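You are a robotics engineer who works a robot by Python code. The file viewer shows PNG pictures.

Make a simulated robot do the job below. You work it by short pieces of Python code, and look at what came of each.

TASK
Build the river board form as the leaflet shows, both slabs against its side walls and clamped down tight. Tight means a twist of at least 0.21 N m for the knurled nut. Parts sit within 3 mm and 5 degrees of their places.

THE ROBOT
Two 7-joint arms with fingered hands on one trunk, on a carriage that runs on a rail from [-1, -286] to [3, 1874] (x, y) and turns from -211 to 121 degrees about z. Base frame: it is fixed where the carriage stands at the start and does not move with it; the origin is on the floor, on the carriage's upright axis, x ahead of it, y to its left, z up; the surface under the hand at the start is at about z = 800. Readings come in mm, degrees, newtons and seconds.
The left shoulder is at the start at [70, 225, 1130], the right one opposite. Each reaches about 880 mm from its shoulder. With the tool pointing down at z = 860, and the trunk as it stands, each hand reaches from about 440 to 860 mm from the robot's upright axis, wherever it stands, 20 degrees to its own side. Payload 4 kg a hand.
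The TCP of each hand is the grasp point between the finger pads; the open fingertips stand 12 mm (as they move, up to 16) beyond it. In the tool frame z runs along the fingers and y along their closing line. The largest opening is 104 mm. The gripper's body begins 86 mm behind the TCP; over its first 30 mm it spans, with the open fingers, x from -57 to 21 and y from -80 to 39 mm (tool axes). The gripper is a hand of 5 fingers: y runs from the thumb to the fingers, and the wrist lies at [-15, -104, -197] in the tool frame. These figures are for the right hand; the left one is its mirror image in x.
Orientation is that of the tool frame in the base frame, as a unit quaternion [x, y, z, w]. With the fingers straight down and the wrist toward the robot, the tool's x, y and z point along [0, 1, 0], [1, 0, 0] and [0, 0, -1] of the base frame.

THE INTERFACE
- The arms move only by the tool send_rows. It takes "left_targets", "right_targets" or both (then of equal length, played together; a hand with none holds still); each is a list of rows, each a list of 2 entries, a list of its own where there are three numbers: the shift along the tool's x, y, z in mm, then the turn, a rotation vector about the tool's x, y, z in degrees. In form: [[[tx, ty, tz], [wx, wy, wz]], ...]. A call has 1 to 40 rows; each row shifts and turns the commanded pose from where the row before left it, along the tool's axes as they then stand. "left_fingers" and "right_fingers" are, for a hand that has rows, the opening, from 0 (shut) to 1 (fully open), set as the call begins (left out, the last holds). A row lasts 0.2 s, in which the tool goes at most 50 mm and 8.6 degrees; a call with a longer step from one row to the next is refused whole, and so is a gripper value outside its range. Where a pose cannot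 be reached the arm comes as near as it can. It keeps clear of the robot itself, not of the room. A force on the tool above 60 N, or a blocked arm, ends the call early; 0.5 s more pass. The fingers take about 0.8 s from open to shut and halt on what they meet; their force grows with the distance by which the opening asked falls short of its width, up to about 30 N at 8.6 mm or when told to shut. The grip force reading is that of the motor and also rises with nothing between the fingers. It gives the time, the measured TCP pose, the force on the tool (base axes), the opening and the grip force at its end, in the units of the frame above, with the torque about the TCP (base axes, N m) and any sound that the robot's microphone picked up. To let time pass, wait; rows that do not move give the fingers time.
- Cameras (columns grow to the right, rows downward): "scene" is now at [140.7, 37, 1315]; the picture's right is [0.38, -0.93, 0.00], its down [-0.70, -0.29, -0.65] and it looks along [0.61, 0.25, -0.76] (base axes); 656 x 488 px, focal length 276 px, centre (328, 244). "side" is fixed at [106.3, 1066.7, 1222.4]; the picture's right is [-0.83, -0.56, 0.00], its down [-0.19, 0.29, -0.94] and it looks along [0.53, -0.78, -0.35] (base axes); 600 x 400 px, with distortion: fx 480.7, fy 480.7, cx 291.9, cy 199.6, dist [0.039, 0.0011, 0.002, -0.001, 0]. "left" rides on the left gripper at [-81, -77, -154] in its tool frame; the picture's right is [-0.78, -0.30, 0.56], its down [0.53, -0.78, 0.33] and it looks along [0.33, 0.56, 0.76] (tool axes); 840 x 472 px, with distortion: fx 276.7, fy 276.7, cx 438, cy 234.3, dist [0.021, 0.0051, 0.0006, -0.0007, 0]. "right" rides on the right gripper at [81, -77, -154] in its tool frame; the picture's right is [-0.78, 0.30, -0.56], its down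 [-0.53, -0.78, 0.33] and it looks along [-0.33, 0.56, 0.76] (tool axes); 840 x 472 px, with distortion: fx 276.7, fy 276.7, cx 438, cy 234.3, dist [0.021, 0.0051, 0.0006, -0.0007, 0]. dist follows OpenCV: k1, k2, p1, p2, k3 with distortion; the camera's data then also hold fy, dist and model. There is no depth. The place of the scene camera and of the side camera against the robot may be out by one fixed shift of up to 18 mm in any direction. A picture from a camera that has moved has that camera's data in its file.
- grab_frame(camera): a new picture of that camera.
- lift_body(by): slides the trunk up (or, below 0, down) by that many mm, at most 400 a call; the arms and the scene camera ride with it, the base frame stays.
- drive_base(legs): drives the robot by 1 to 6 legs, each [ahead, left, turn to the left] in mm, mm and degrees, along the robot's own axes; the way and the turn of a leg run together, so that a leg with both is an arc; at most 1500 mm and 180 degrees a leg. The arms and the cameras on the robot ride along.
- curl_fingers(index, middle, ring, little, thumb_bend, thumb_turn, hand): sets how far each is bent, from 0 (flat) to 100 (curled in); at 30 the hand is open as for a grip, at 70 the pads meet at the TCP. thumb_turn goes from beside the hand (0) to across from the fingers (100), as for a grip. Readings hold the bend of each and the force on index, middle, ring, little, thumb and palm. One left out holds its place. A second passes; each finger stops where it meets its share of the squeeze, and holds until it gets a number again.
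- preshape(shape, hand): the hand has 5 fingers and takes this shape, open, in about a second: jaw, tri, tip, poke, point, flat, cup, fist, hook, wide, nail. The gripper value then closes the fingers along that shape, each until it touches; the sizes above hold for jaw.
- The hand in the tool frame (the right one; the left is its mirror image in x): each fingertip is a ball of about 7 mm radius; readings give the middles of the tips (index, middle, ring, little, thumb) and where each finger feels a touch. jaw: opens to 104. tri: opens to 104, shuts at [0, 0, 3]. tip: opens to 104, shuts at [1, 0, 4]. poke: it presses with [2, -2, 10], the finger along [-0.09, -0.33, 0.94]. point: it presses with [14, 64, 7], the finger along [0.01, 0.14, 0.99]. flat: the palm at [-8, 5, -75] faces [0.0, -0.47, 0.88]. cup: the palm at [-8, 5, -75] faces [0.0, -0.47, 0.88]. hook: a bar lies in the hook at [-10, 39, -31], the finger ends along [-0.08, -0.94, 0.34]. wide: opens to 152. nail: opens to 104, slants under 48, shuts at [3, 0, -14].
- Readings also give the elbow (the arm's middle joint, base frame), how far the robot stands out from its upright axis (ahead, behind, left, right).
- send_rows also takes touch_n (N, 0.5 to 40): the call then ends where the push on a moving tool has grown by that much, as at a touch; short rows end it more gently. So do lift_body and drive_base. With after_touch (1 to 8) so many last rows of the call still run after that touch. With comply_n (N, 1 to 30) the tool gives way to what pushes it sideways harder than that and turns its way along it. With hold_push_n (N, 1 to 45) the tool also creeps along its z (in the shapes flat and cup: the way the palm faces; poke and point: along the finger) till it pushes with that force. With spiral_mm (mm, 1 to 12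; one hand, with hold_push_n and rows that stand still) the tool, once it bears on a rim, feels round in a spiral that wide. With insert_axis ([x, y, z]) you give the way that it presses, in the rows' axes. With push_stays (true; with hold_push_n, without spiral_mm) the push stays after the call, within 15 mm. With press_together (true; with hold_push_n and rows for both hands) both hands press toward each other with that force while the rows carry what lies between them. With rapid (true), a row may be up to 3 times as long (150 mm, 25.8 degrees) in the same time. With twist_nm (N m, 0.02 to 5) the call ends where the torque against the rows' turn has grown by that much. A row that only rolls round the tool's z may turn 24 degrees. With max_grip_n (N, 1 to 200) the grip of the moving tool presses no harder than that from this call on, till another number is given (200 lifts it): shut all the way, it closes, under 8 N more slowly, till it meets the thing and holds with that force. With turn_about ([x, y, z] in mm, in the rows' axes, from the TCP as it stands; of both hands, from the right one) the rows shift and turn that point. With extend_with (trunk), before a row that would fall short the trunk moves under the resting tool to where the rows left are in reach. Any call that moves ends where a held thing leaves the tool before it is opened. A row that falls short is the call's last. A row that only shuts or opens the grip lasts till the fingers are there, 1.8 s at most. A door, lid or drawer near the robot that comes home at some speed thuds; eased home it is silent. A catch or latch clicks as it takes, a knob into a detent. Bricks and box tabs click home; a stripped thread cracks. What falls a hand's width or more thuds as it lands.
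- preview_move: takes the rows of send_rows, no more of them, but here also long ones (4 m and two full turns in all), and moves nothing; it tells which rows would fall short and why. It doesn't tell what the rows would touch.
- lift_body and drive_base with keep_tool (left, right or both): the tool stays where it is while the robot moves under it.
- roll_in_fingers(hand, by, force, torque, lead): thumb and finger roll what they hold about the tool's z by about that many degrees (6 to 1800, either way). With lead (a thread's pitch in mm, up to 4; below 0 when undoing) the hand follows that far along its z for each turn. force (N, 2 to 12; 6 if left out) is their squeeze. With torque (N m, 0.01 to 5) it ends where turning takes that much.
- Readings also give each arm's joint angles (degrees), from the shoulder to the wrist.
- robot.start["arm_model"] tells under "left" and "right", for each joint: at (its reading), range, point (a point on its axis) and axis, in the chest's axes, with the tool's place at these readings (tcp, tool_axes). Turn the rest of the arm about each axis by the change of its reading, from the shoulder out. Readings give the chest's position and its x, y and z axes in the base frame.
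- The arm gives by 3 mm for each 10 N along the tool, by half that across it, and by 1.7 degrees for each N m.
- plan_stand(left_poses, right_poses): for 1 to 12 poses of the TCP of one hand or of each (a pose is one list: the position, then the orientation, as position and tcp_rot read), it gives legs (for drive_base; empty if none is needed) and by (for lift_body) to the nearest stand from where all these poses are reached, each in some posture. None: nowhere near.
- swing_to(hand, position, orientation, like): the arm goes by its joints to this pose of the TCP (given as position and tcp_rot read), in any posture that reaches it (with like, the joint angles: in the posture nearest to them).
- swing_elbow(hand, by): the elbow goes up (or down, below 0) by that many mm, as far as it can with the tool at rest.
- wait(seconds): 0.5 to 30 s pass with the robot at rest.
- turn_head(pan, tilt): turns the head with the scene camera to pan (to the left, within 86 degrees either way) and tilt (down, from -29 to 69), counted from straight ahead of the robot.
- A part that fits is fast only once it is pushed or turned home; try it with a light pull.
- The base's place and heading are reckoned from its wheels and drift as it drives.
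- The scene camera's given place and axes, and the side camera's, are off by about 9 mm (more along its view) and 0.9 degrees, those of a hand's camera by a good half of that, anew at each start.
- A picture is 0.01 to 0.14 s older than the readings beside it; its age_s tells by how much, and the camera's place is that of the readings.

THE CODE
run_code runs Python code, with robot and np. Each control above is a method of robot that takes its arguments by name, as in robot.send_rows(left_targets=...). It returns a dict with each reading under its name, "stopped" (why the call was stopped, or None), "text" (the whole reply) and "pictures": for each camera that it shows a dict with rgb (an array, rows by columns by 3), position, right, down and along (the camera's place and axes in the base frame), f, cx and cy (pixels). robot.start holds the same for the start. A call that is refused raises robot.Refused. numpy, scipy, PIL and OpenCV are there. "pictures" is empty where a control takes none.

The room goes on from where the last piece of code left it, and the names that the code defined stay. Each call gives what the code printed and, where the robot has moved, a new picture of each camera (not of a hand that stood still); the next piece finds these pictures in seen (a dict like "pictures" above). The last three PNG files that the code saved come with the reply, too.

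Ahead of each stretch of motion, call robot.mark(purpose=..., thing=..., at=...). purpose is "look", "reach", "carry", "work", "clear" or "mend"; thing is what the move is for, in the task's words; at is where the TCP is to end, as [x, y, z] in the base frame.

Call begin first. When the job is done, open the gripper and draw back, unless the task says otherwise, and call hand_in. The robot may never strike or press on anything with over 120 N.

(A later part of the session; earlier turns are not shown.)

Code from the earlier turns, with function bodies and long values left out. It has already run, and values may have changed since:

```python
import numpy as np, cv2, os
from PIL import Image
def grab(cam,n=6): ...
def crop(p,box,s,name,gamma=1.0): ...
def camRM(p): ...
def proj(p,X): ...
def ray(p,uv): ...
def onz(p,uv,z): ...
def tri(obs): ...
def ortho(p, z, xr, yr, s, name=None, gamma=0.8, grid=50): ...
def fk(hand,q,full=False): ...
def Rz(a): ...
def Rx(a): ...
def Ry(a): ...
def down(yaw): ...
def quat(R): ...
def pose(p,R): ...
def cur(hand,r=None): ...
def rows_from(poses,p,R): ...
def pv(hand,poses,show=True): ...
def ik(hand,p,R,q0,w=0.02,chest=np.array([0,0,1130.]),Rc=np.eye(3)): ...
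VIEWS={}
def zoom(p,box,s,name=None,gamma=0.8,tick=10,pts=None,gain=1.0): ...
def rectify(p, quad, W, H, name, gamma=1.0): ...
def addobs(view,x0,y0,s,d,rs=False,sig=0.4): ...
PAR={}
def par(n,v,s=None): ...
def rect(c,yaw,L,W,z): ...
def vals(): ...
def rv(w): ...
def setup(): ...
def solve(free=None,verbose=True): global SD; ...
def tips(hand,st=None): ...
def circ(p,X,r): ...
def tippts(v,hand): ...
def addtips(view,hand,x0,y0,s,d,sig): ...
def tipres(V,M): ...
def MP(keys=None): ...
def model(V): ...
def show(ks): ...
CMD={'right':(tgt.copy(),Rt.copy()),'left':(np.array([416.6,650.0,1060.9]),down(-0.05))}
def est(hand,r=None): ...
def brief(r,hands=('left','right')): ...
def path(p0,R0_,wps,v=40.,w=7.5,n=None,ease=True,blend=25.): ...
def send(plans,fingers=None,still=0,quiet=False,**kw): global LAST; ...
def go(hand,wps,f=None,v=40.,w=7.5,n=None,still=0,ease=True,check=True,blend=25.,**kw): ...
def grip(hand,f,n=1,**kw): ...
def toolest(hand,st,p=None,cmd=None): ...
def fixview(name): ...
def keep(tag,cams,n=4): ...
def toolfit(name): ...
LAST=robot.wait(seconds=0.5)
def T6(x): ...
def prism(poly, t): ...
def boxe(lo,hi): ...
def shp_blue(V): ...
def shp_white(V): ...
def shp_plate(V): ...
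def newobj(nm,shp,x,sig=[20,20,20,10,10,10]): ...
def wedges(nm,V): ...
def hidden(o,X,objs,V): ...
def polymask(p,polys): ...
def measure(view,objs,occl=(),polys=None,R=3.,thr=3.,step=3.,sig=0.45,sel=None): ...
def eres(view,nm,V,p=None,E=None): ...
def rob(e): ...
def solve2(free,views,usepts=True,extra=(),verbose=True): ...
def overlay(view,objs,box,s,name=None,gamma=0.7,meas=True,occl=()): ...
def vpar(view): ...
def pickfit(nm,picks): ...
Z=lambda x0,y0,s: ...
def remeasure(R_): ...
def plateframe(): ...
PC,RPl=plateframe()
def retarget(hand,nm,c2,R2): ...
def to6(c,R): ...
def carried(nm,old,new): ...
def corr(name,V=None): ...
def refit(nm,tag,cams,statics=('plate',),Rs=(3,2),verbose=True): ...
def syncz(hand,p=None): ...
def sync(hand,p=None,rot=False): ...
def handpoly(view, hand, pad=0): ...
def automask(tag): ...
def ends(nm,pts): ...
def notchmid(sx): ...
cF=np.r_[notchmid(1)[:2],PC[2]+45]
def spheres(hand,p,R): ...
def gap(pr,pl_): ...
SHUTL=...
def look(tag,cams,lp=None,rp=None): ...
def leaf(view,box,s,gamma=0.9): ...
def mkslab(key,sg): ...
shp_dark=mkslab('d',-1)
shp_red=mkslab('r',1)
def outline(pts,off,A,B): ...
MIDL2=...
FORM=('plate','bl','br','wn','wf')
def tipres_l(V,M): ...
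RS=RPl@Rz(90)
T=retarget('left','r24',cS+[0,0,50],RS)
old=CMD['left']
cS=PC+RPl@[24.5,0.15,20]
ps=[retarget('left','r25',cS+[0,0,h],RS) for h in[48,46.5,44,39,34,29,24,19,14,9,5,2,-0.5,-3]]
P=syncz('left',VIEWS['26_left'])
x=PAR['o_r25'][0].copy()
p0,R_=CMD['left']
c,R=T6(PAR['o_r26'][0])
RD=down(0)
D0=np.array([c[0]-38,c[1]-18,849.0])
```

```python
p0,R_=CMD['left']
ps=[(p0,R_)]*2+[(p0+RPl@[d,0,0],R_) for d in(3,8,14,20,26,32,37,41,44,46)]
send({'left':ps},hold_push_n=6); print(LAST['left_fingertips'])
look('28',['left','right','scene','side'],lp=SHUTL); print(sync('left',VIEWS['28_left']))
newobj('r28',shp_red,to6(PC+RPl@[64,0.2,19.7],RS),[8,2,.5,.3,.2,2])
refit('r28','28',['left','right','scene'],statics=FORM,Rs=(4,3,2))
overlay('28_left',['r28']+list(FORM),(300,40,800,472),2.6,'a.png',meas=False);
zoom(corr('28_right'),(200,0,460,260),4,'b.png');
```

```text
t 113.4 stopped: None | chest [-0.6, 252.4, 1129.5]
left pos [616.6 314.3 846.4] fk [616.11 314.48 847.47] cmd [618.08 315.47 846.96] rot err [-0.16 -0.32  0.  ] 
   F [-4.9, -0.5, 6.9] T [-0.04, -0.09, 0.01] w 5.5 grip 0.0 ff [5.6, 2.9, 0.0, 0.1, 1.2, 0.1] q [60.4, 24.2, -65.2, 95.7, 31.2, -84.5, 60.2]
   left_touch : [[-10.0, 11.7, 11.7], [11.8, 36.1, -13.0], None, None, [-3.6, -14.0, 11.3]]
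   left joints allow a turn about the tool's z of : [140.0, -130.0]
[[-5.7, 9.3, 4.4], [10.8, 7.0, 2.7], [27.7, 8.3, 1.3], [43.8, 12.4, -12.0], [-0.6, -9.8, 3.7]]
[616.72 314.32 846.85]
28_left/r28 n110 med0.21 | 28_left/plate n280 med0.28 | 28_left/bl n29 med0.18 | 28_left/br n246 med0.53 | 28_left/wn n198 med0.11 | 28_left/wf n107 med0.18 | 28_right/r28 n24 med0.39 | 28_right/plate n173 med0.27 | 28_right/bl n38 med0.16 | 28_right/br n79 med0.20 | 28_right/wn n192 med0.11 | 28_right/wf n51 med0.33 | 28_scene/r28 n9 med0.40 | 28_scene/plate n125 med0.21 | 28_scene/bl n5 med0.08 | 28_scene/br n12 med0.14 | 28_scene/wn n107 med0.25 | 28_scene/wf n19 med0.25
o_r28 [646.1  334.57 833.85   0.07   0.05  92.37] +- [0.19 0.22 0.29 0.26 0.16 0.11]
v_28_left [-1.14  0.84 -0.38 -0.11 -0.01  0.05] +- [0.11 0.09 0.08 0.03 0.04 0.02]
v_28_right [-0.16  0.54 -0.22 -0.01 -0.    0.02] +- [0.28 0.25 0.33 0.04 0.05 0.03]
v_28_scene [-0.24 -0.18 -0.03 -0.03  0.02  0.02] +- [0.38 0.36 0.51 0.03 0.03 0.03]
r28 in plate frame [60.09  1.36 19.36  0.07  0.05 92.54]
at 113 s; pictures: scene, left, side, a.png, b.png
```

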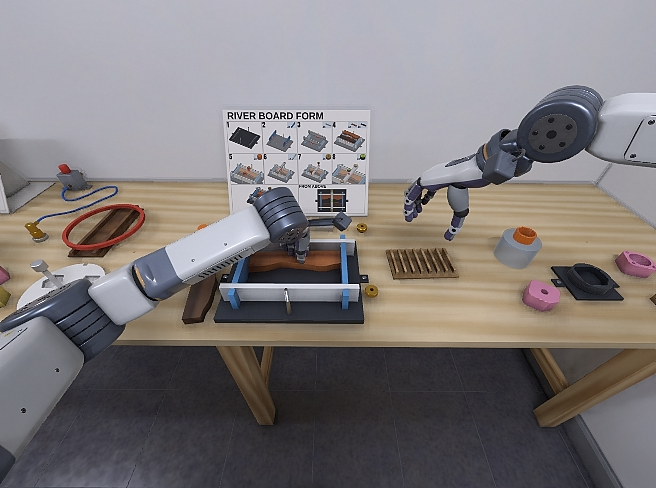

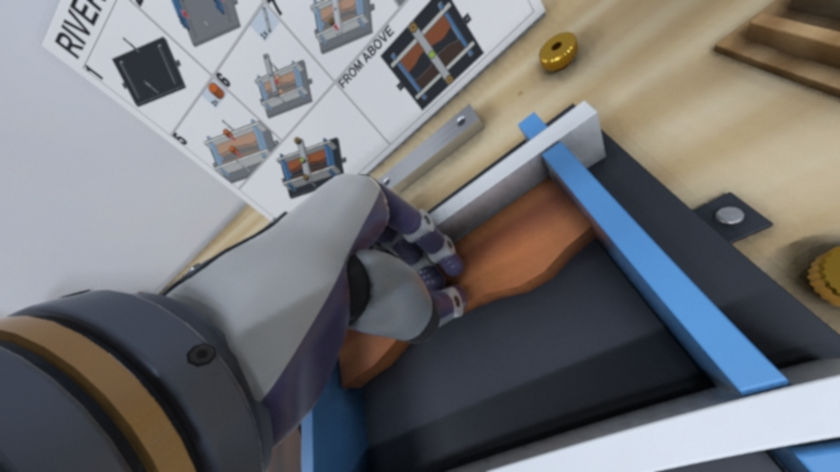

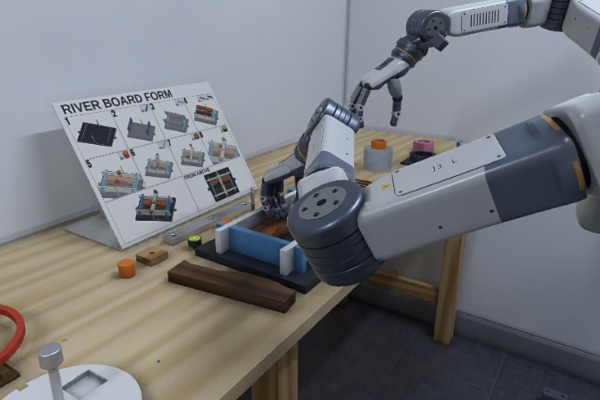

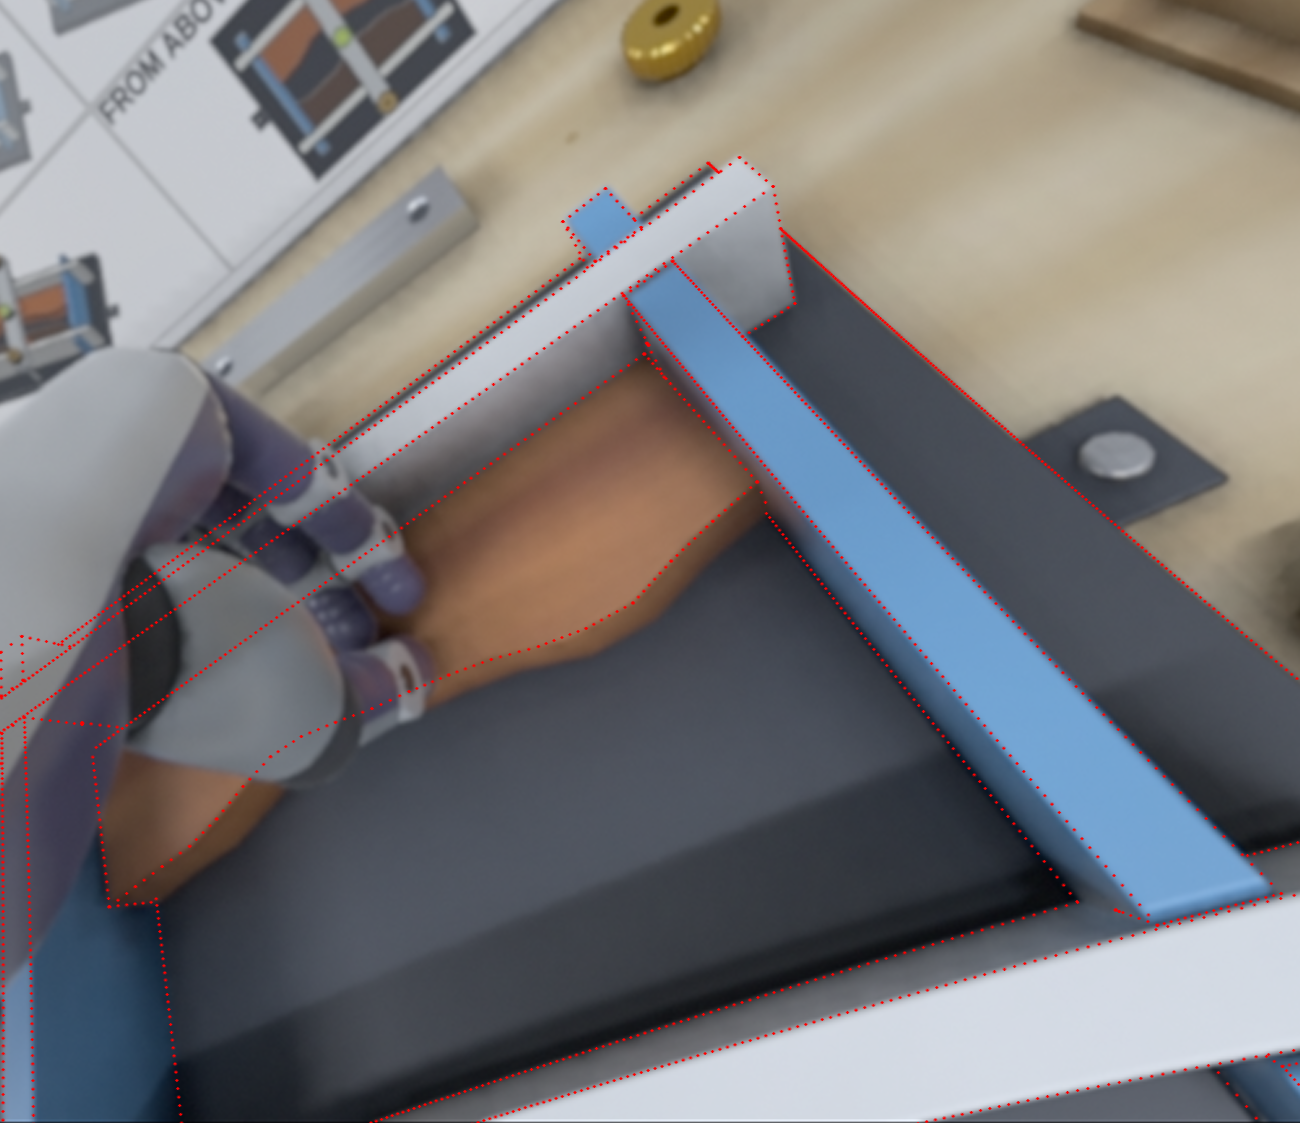

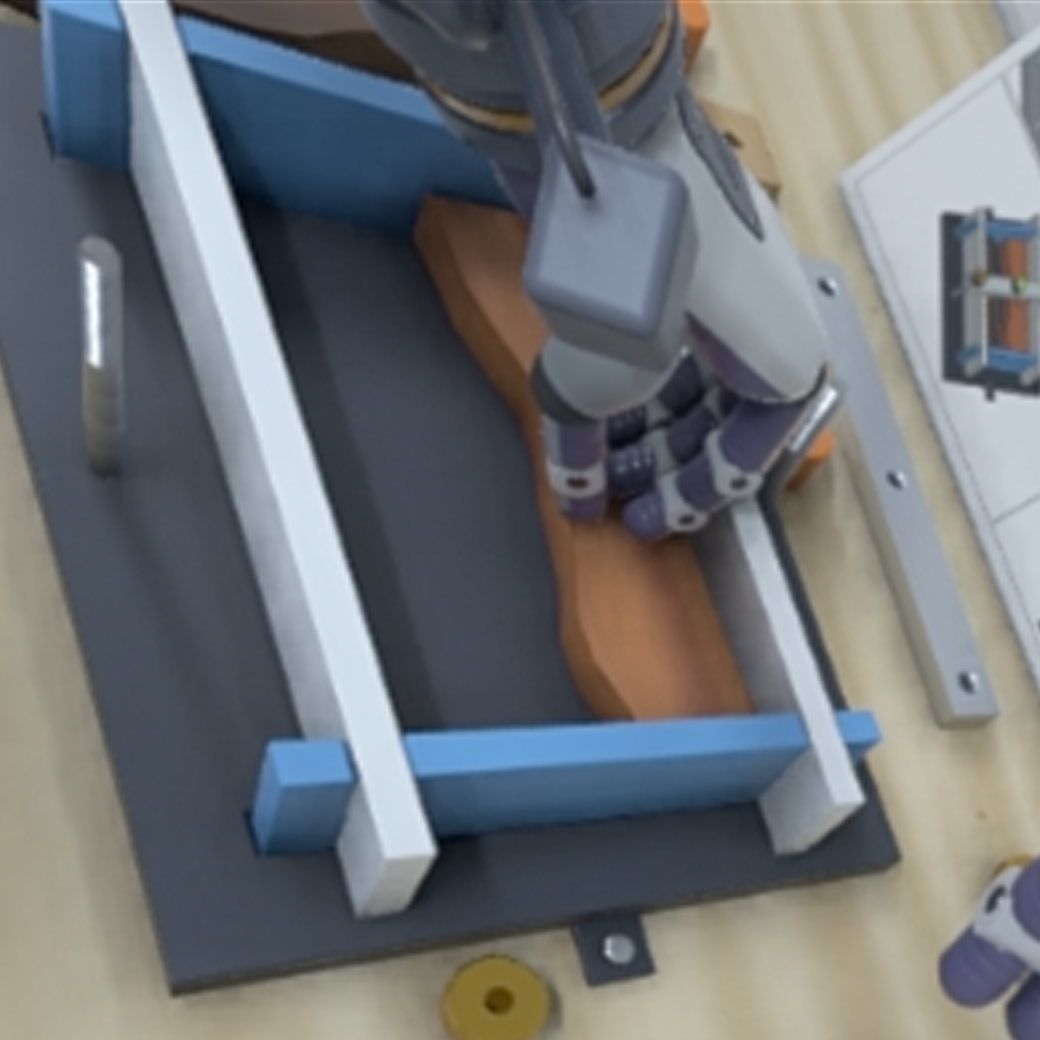

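```python
p0,R_=CMD['left']; D1=np.array([600.0,PC[1]+47,848.5])
robot.mark(purpose='work',thing='reddish slab',at=[613,float(D1[1]),846.])
ps=[(p0+[-1.5,0,4],RD)]+path(p0+[-1.5,0,4],RD,[(D1+[0,-6,4],RD),(D1,RD)],v=22,blend=6)
send({'left':ps},quiet=True)
ps=[(D1,RD)]*3+[(D1+RPl@[d,0,0],RD) for d in(2,5,8,10.5,12.5,14)]
send({'left':ps},hold_push_n=7); print(LAST['left_fingertips'])
look('29',['left','right','scene','side'],lp=SHUTL); print(sync('left',VIEWS['29_left']))
newobj('r29',shp_red,to6(PC+RPl@[64.5,0.2,19.7],RS),[8,2,.5,.3,.2,2])
refit('r29','29',['left','right','scene'],statics=FORM,Rs=(4,3,2))
ends('r29',[[-109,0,0],[109,0,0]])
overlay('29_left',['r29']+list(FORM),(300,40,800,472),2.6,'a.png',meas=False);
```

```text
t 117.2 stopped: None | chest [-0.1, 253.2, 1129.9]
left pos [614.  380.8 845.8] fk [614.41 381.52 847.16] cmd [614.   380.34 848.5 ] rot err [ 0.   -0.32  0.  ] 
   F [-3.1, 0.7, 6.7] T [-0.02, -0.01, 0.02] w 4.7 grip 0.1 ff [5.5, 1.7, 0.1, 0.0, 0.0, 0.1] q [57.8, 33.5, -61.7, 100.1, 34.2, -81.4, 56.0]
   left_touch : [[-9.7, 9.1, 12.1], [10.3, 37.8, -13.0], None, None, None]
   left joints allow a turn about the tool's z of : [160.0, -140.0]
[[-7.0, 7.5, 4.5], [11.1, 9.1, 4.3], [27.7, 8.3, 1.3], [43.8, 12.4, -12.0], [-0.6, -9.8, 3.7]]
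[614.22 381.19 845.99]
29_left/r29 n177 med0.25 | 29_left/plate n192 med0.56 | 29_left/bl n78 med0.35 | 29_left/br n238 med0.50 | 29_left/wn n329 med0.09 | 29_left/wf n201 med0.37 | 29_right/r29 n29 med0.21 | 29_right/plate n193 med0.28 | 29_right/bl n32 med0.22 | 29_right/br n79 med0.23 | 29_right/wn n192 med0.11 | 29_right/wf n80 med0.30 | 29_scene/r29 n8 med0.47 | 29_scene/plate n133 med0.21 | 29_scene/bl n22 med0.05 | 29_scene/br n11 med0.16 | 29_scene/wn n110 med0.24 | 29_scene/wf n28 med0.23
o_r29 [651.82 333.26 834.37  -0.3    0.08  89.98] +- [0.18 0.23 0.41 0.21 0.18 0.12]
v_29_left [-0.53  0.8  -0.14 -0.2  -0.03  0.04] +- [0.09 0.11 0.06 0.03 0.03 0.02]
v_29_right [-0.31  0.68 -0.57 -0.01  0.01  0.02] +- [0.27 0.25 0.33 0.04 0.04 0.03]
v_29_scene [-0.15 -0.19 -0.23 -0.03  0.03  0.02] +- [0.37 0.36 0.48 0.03 0.03 0.03]
r29 in plate frame [65.81  0.07 19.87 -0.3   0.08 90.15]
[  66.1  -108.93   20.02]
[ 65.53 109.07  19.73]
at 117 s; pictures: scene, left, side, a.png
```

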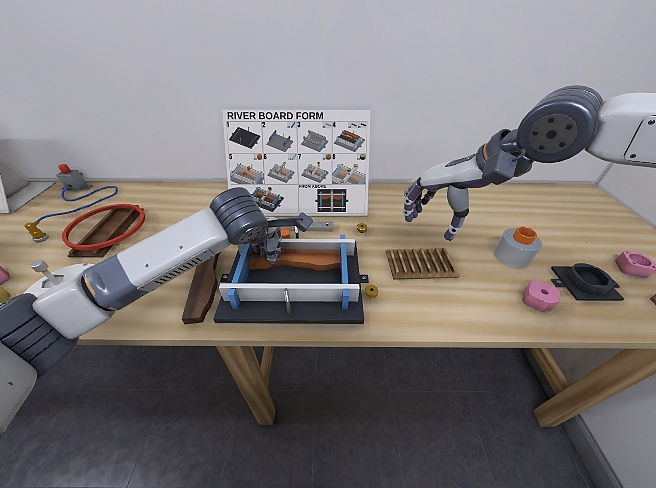

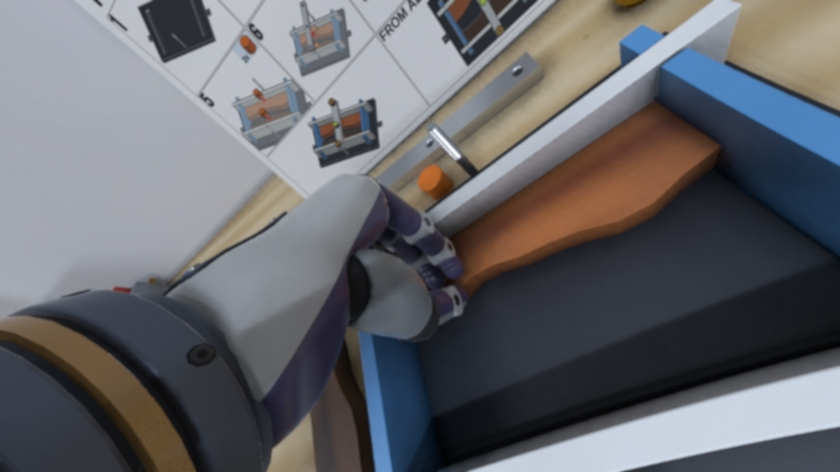

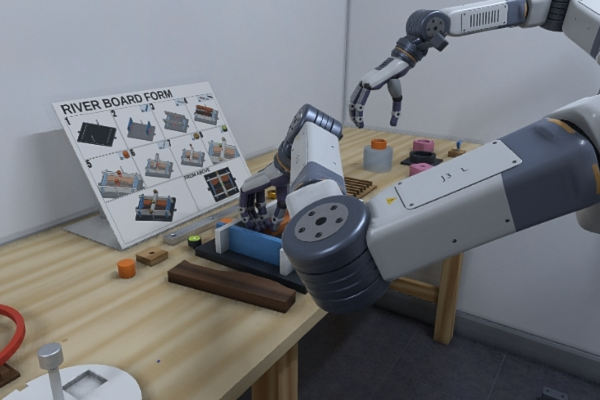

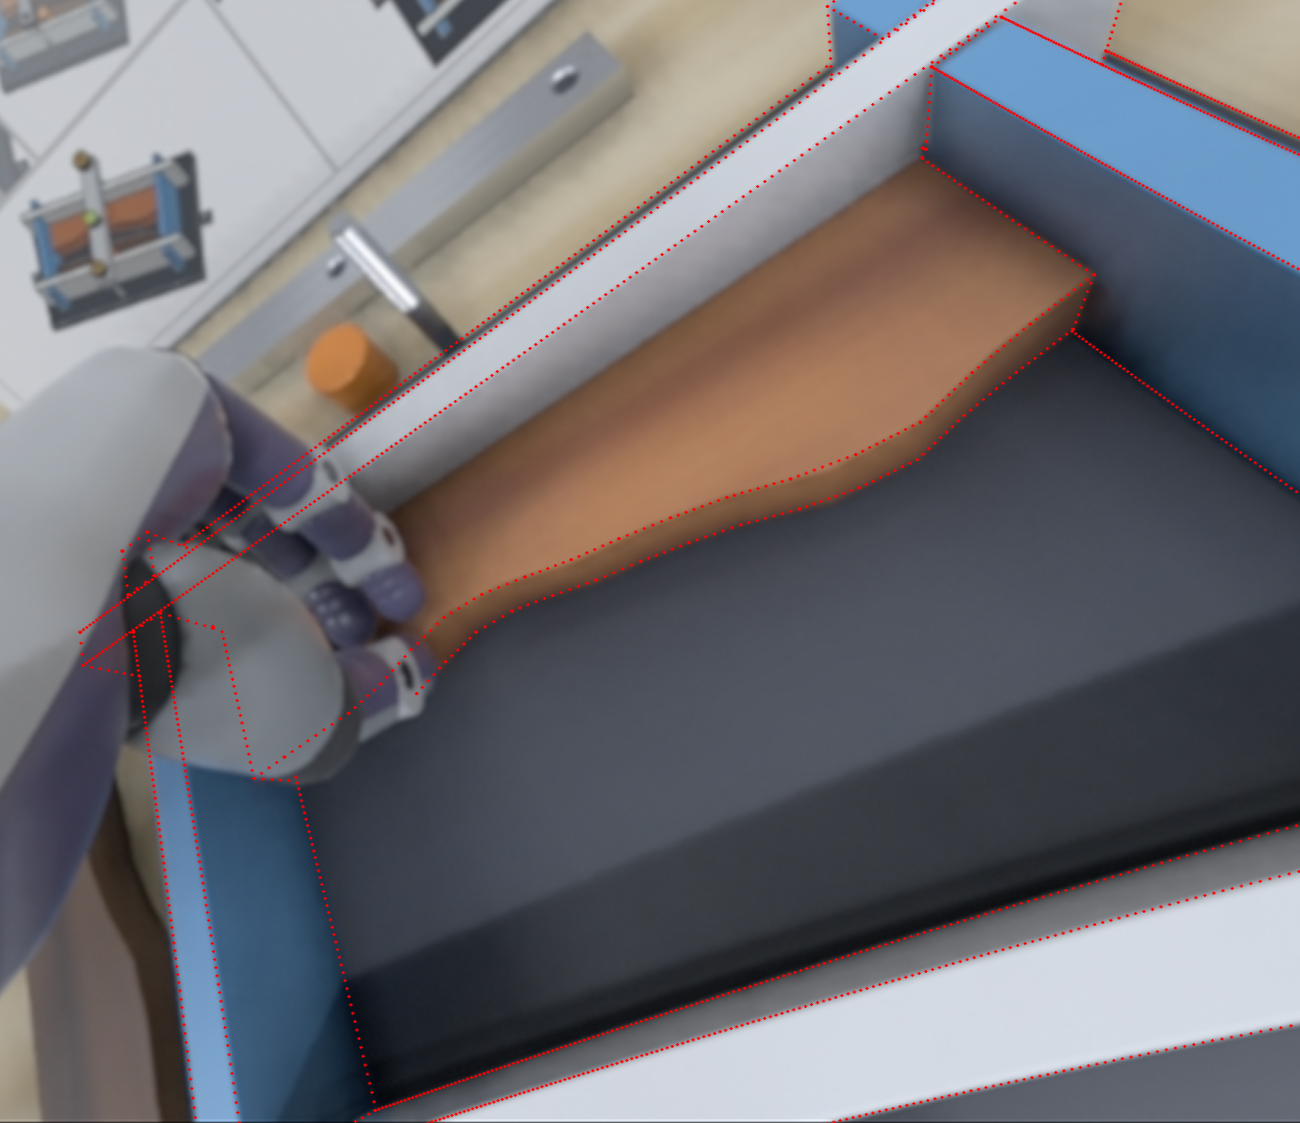

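```python
newobj('sr',shp_red,PAR['o_r29'][0],[1,1,.3,.2,.1,.5])
PAR['o_wf'][0]=to6(cF+[0.6,0,0],RPl@Rz(90.05))
c,R=T6(PAR['o_dark'][0]); wd=PAR['sw_d'][0]; s0=26; yw=PAR['o_dark'][0][5]
Rg=down(yw-90-2); G6=c+R@[s0,-20.0,-2.3]; print(G6)
robot.mark(purpose='clear',thing='reddish slab',at=[610,385,885.])
p0,R_=CMD['left']; CMD['left']=(p0+[0.3,-0.5,-1.0],R_); p0=CMD['left'][0]
send({'left':[(p0+[-1,0,5],R_),(p0+[-4,0,18],R_),(p0+[-8,2,36],R_)]},quiet=True)
robot.mark(purpose='reach',thing='dark slab',at=G6.tolist())
go('left',[(p0+[-14,40,58],Rz(-20)@R_),(np.r_[G6[:2],885]+[0,-8,0],Rg),(G6+[0,0,27],Rg)],f=56/104,v=40,blend=30)
look('30',['left','right','scene','side'],lp=MIDL2)
vpar('30_left'); measure('30_left',['dark','sr']+list(FORM),R=3); solve2(['v_30_left'],['30_left']); show(['v_30_left'])
P,R=toolfit('30_left'); print(P); CMD['left']=(P,CMD['left'][1])
overlay('30_left',['dark','sr']+list(FORM),(200,0,760,472),2.6,'a.png',meas=False);
```

```text
[597.83 550.26 817.03]
t 121.4 stopped: None | chest [1.2, 253.1, 1128.2]
left pos [599.4 551.2 839.9] fk [598.85 551.64 840.67] cmd [597.83 550.26 844.03] rot err [ 0.12 -0.11  0.09] 
   F [-0.3, -0.6, 0.2] T [0.0, -0.08, 0.0] w 54.6 grip 0.1 ff [0.0, 0.0, 0.0, 0.1, 0.0, 0.0] q [58.8, 46.6, -50.6, 68.9, 99.5, -83.0, -70.2]
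   left joints allow a turn about the tool's z of : [100.0, -230.0]
30_left/dark n232 med0.11 | 30_left/sr n37 med0.40 | 30_left/plate n207 med0.21 | 30_left/bl n106 med0.44 | 30_left/br n57 med0.41 | 30_left/wn n83 med0.53 | 30_left/wf n79 med0.32
v_30_left [-0.15  0.65  0.06 -0.    0.05 -0.04] +- [0.19 0.09 0.17 0.03 0.04 0.03]
[598.75 551.68 840.04]
at 121 s; pictures: scene, left, side, a.png
```

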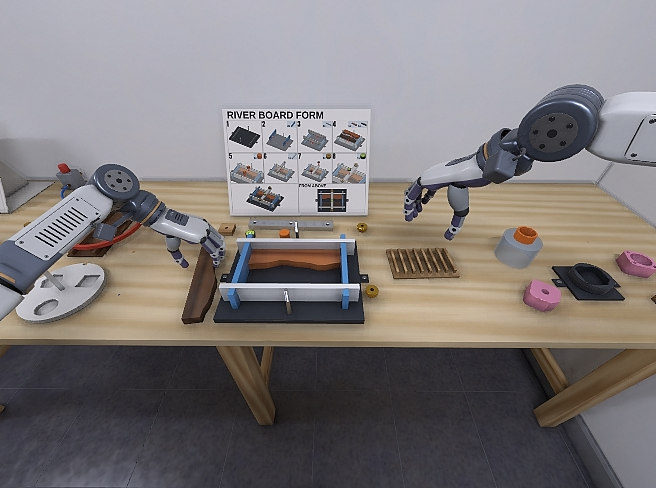

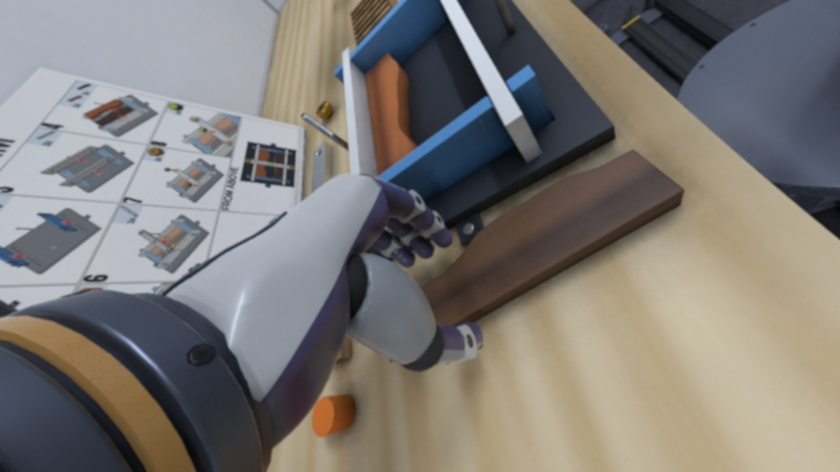

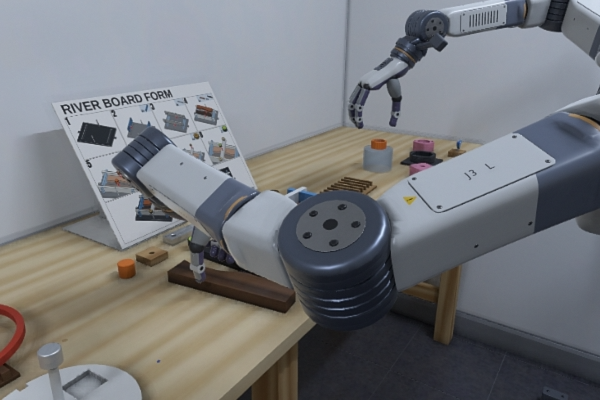

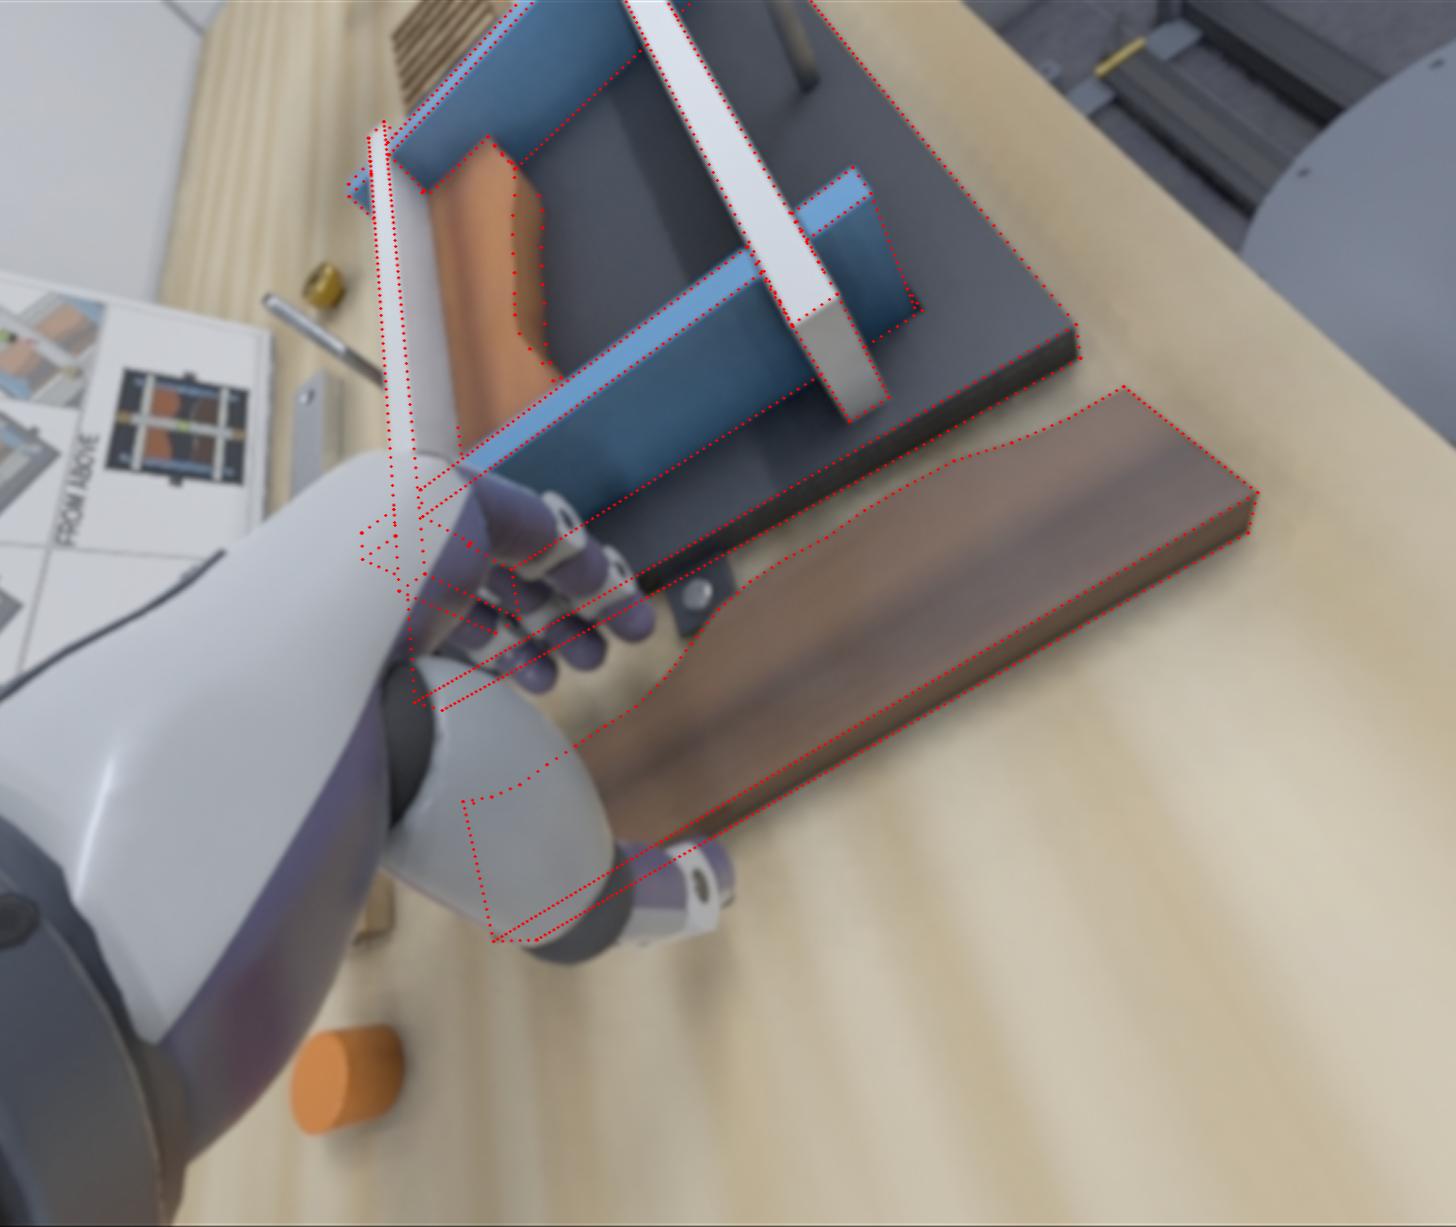

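```python
G6=G6+[0,0,-0.3]
go('left',[(G6,Rg)],v=9,touch_n=4)
if LAST['stopped'] is None:
    send({'left':[CMD['left']]},{'left':0.0},still=6); print(LAST['left_fingertips'])
look('31',['left','scene','side'],lp=MIDL2)
newobj('d31',shp_dark,PAR['o_dark'][0],[3,3,.5,.5,.3,5])
refit('d31','31',['left','scene'],statics=FORM+('sr',),Rs=(4,3,2))
overlay('31_left',['d31'],(300,100,760,440),2.6,'a.png',meas=False);
```

```text
t 122.9 stopped: None | chest [1.1, 253.2, 1128.2]
left pos [597.3 550.2 817.5] fk [597.4  550.56 817.68] cmd [597.83 550.26 816.73] rot err [ 0.12 -0.11  0.09] 
   F [0.6, 0.2, -0.6] T [-0.02, -0.03, -0.04] w 54.6 grip 0.0 ff [0.1, 0.1, 0.0, 0.0, 0.0, 0.0] q [56.7, 46.0, -50.7, 68.1, 98.8, -81.2, -71.7]
   left joints allow a turn about the tool's z of : [100.0, -230.0]
t 125.0 stopped: None | chest [1.1, 253.1, 1128.2]
left pos [597.2 550.1 817.6] fk [597.43 550.4  817.68] cmd [597.83 550.26 816.73] rot err [ 0.12 -0.11  0.2 ] 
   F [0.3, -1.3, -0.2] T [0.04, 0.01, 0.0] w 29.4 grip 29.8 ff [15.9, 9.1, 4.4, 0.0, 28.6, 0.1] q [56.7, 46.0, -50.7, 68.1, 98.8, -81.2, -71.7]
   left_mean force : [0.21, 0.11, 0.22]
   left_touch : [[-6.7, 21.9, 3.4], [10.4, 16.2, 4.8], [28.2, 16.5, -0.8], None, [-1.6, -21.4, 2.6]]
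   right_mean force : [-0.16, -0.01, 0.16]
   left joints allow a turn about the tool's z of : [100.0, -230.0]
[[-5.1, 25.6, 4.4], [10.3, 21.0, 4.2], [27.6, 20.8, -0.2], [42.6, 18.3, -12.1], [-1.0, -26.1, 2.7]]
31_left/d31 n255 med0.08 | 31_left/plate n193 med0.13 | 31_left/bl n126 med0.35 | 31_left/br n43 med0.41 | 31_left/wn n73 med0.52 | 31_left/wf n86 med0.31 | 31_left/sr n34 med0.36 | 31_scene/d31 n35 med0.05 | 31_scene/plate n137 med0.19 | 31_scene/bl n28 med0.06 | 31_scene/br n12 med0.17 | 31_scene/wn n111 med0.18 | 31_scene/wf n65 med0.20 | 31_scene/sr n15 med0.26
o_d31 [566.87 565.82 819.42   0.04   0.08  10.84] +- [0.21 0.14 0.2  0.2  0.16 0.08]
v_31_left [ 0.33 -0.11  0.03 -0.05 -0.02  0.02] +- [0.18 0.12 0.17 0.03 0.04 0.04]
v_31_scene [ 0.15 -0.16 -0.15 -0.03  0.    0.02] +- [0.35 0.36 0.45 0.03 0.03 0.03]
d31 in plate frame [-19.81 232.38   4.93   0.04   0.08  11.01]
at 125 s; pictures: scene, left, side, a.png
```

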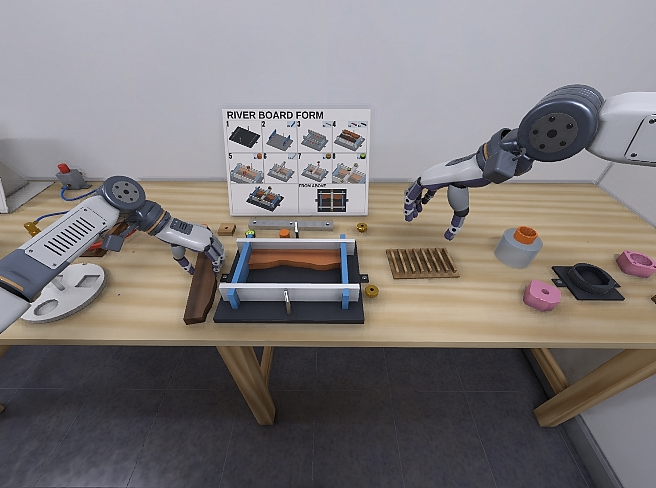

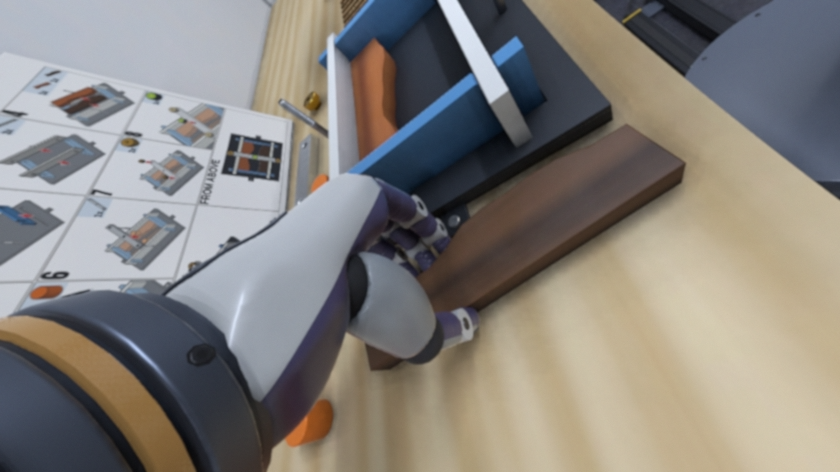

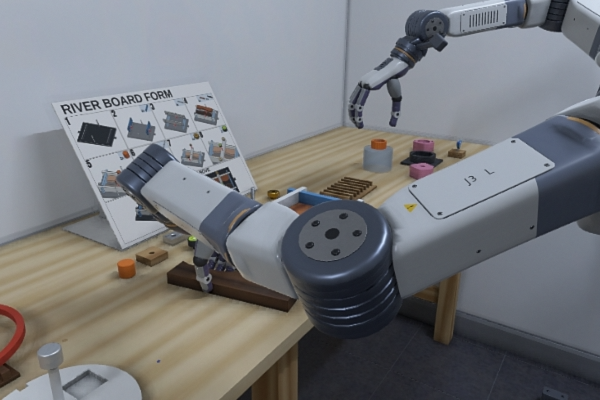

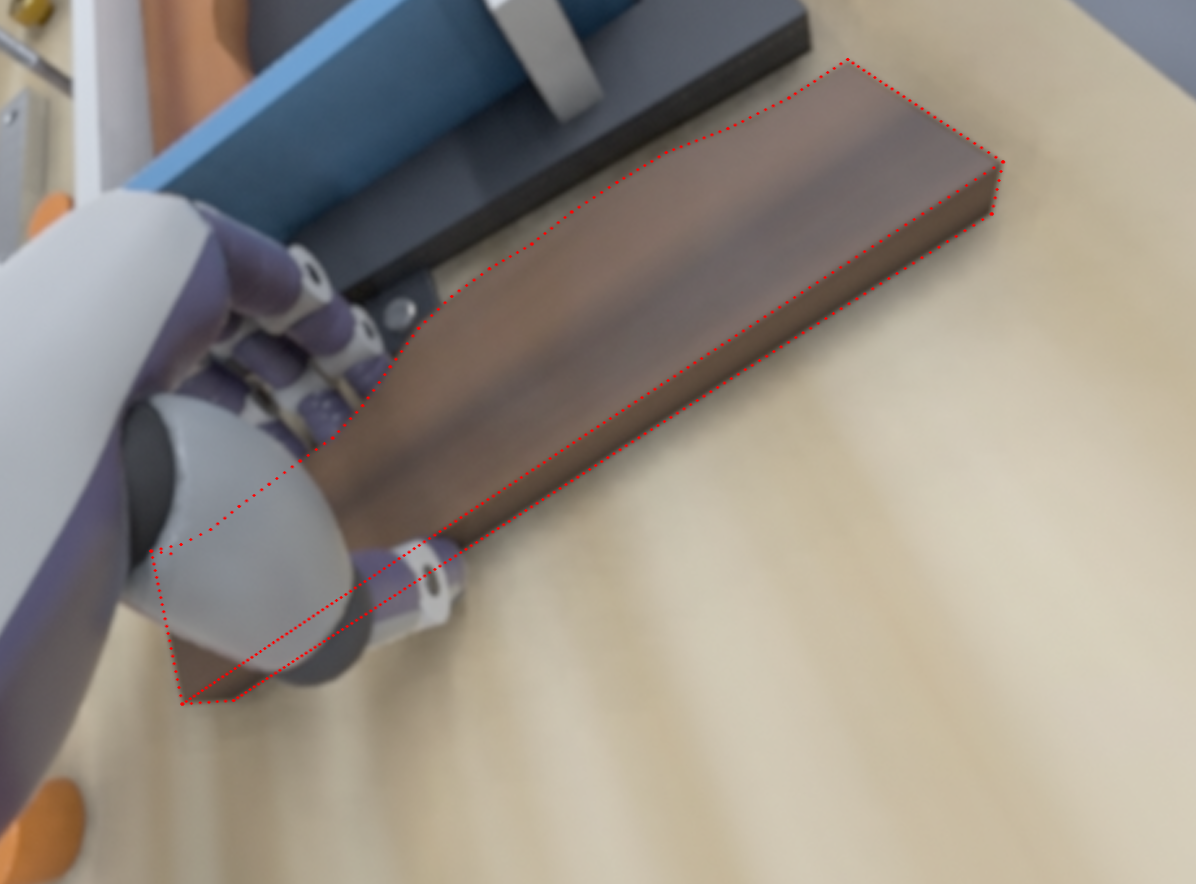

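```python
cD=PC+RPl@[-38.5,0.15,20]
old=CMD['left']; T=retarget('left','d31',cD+[0,0,53],RS@Ry(2.5))
robot.mark(purpose='carry',thing='dark slab',at=(T[0]-[0,0,53]).tolist())
p0,R_=CMD['left']
ps=[(p0+[0,0.1*z,z],R_) for z in(3,11,27)]
ps+=path(ps[-1][0],R_,[(p0+[0,5,85],Rz(6)@R_),(np.array([590,490,930.]),Rz(48)@R_),(np.r_[T[0][:2],925]+[3,10,0],T[1]),T],v=40,w=8,blend=35)
print(pv('left',ps,False)['text'][:30],len(ps))
send({'left':ps})
newobj('d32',shp_dark,carried('d31',old,CMD['left'])+[0,0,-1,0,-2.5,0])
look('32',['left','right','scene','side'],lp=MIDL2)
refit('d32','32',['left','right','scene'],statics=FORM+('sr',),Rs=(5,4,3,2))
ends('d32',[[-109,0,-20],[-109,-36.7,-20],[109,0,-20],[109,-45.9,-20]])
overlay('32_left',['d32','sr']+list(FORM),(300,40,800,472),2.6,'a.png',meas=False);
```

```text
every row is in reach
left fin 17
t 128.9 stopped: None | chest [1.4, 252.9, 1128.4]
left pos [569.1 360.8 885.4] fk [569.29 360.93 884.07] cmd [568.7  360.92 883.66] rot err [0.08 0.21 0.17] 
   F [0.1, -0.7, -0.9] T [0.01, -0.02, -0.03] w 28.7 grip 30.0 ff [15.2, 10.4, 4.9, 0.0, 30.2, 0.0] q [61.3, 36.8, -63.0, 110.9, 40.2, -85.0, 59.4]
   left_touch : [[-7.0, 21.6, 4.4], [11.0, 16.8, 4.6], [26.9, 17.1, -0.2], None, [0.9, -22.6, 3.8]]
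   left joints allow a turn about the tool's z of : [210.0, -120.0]
32_left/d32 n203 med0.27 | 32_left/plate n231 med0.12 | 32_left/bl n46 med0.10 | 32_left/br n170 med0.70 | 32_left/wn n423 med0.21 | 32_left/wf n75 med0.31 | 32_left/sr n11 med0.11 | 32_right/d32 n102 med0.31 | 32_right/plate n196 med0.23 | 32_right/bl n10 med0.20 | 32_right/br n79 med0.19 | 32_right/wn n193 med0.11 | 32_right/wf n93 med0.21 | 32_right/sr n5 med0.63 | 32_scene/d32 n58 med0.45 | 32_scene/plate n136 med0.19 | 32_scene/bl n13 med0.08 | 32_scene/br n12 med0.12 | 32_scene/wn n111 med0.31 | 32_scene/wf n24 med0.16
o_d32 [547.86 337.25 883.89  -2.93   1.41  87.73] +- [0.17 0.33 0.39 0.34 0.17 0.1 ]
v_32_left [ 0.17  0.57 -0.12 -0.   -0.04  0.06] +- [0.11 0.18 0.08 0.04 0.03 0.02]
v_32_right [-0.85  0.13  0.5   0.02 -0.03  0.07] +- [0.26 0.27 0.33 0.04 0.04 0.03]
v_32_scene [ 0.36 -0.07 -0.12 -0.01 -0.01  0.01] +- [0.37 0.36 0.48 0.03 0.03 0.03]
d32 in plate frame [-38.16   3.76  69.39  -2.93   1.41  87.89]
[ -41.16 -105.66   52.11]
[  -4.53 -106.97   53.98]
[-33.15 112.12  46.75]
[ 12.66 110.5   49.09]
at 129 s; pictures: scene, left, side, a.png
```

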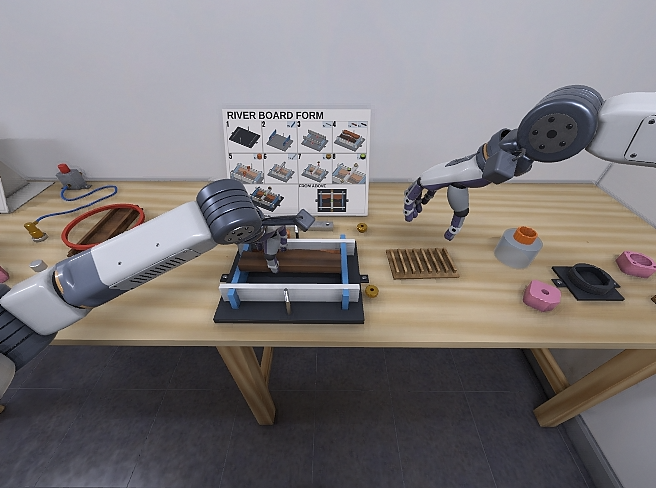

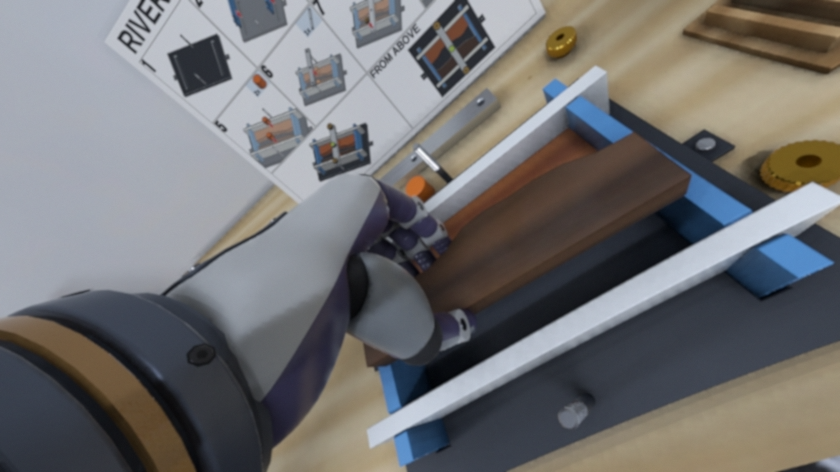

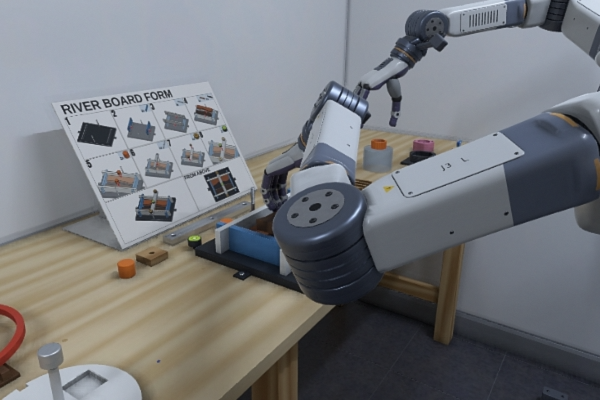

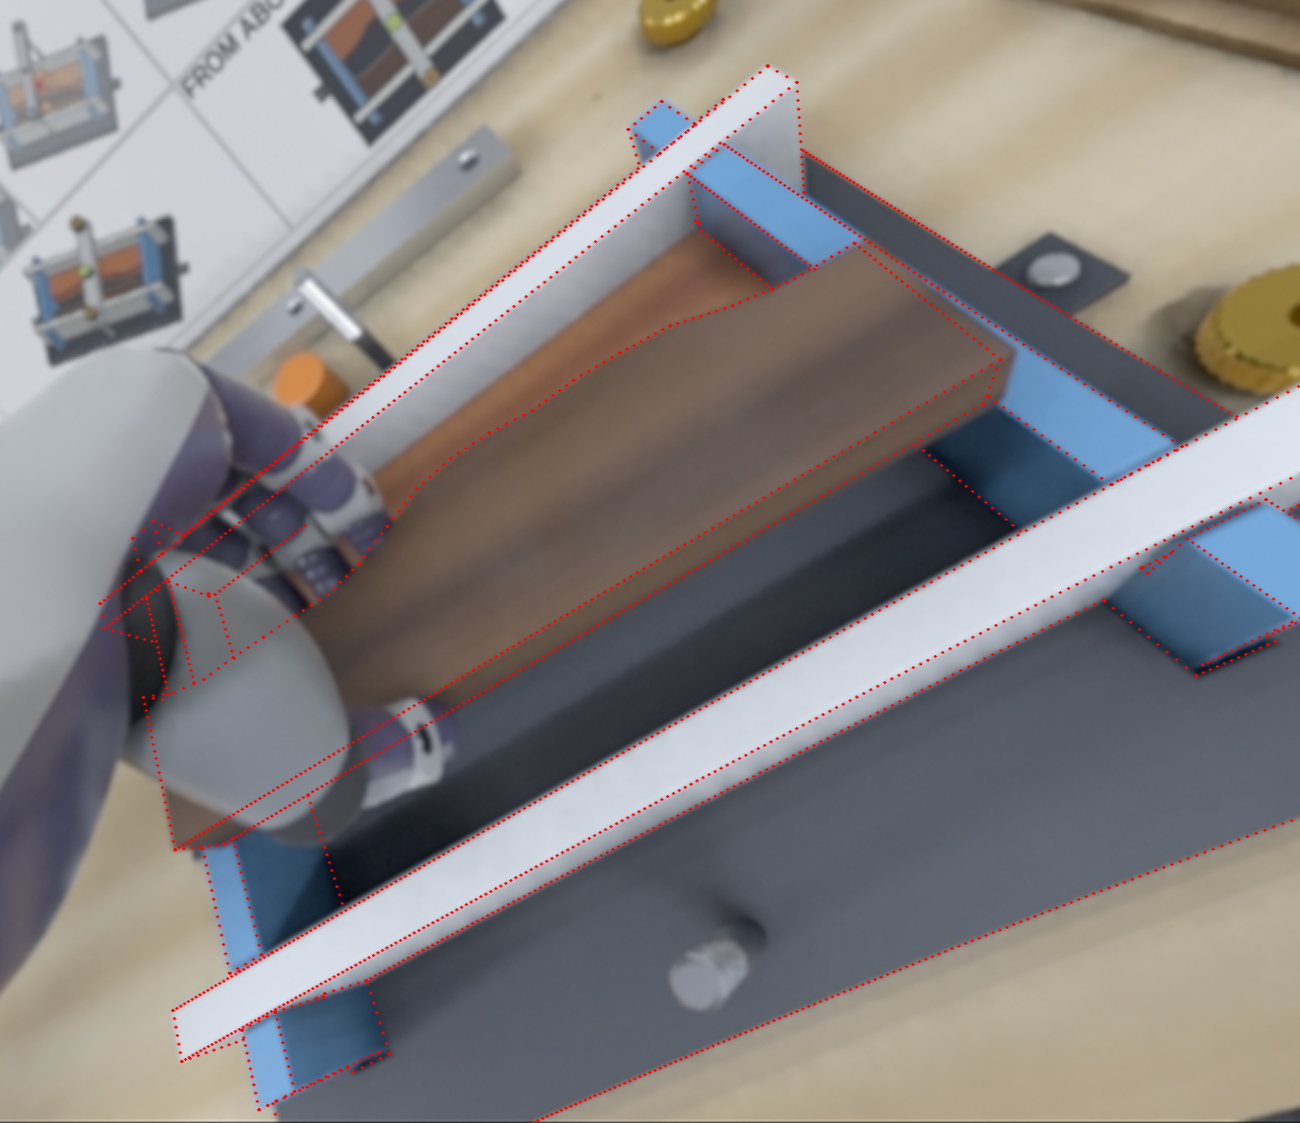

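```python
z=Z(300,40,2.6)
newobj('d32',shp_dark,carried('d31',old,CMD['left']))
pickfit('d32',[('32_left',[-109,-36.7,0],z(875,238)),('32_left',[-109,0,0],z(1016,351)),('32_left',[-109,0,-20],z(1003,402)),('32_left',[109,0,0],z(174,850)),('32_left',[109,0,-20],z(236,845))])
refit('d32','32',['left','right','scene'],statics=FORM+('sr',),Rs=(2.5,2,1.5))
ends('d32',[[-109,0,-20],[-109,-36.7,-20],[109,0,-20],[109,-45.9,-20]])
overlay('32_left',['d32'],(300,40,800,472),2.6,'a.png',meas=False);
Image.fromarray(np.hstack([overlay('32_right',['d32'],(220,0,420,220),4,meas=False),overlay('32_scene',['d32'],(230,215,370,325),8,meas=False)])).save('b.png')
```

```text
d32 [546.95 334.63 884.42  -0.94   1.24  87.75] res 2.49
32_left/d32 n227 med0.12 | 32_left/plate n230 med0.10 | 32_left/bl n45 med0.10 | 32_left/br n147 med0.66 | 32_left/wn n420 med0.20 | 32_left/wf n75 med0.30 | 32_left/sr n12 med0.12 | 32_right/d32 n96 med0.27 | 32_right/plate n194 med0.23 | 32_right/bl n10 med0.18 | 32_right/br n79 med0.19 | 32_right/wn n193 med0.11 | 32_right/wf n93 med0.20 | 32_right/sr n5 med0.62 | 32_scene/d32 n60 med0.23 | 32_scene/plate n136 med0.19 | 32_scene/bl n13 med0.10 | 32_scene/br n12 med0.10 | 32_scene/wn n111 med0.31 | 32_scene/wf n25 med0.21
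o_d32 [546.85 336.   886.62  -0.43   1.78  87.49] +- [0.1  0.18 0.21 0.26 0.15 0.08]
v_32_left [ 0.15  0.44 -0.11  0.02 -0.04  0.06] +- [0.11 0.18 0.08 0.04 0.03 0.02]
v_32_right [-0.9   0.18  0.43  0.02 -0.04  0.07] +- [0.26 0.27 0.32 0.04 0.04 0.03]
v_32_scene [ 0.33 -0.09  0.1  -0.01 -0.01  0.  ] +- [0.37 0.36 0.47 0.03 0.03 0.03]
d32 in plate frame [-39.16   2.51  72.12  -0.43   1.78  87.65]
[ -43.5  -106.98   55.52]
[  -6.83 -108.47   55.8 ]
[-34.58 110.74  48.75]
[ 11.28 108.87  49.09]
at 129 s; pictures: a.png, b.png
```

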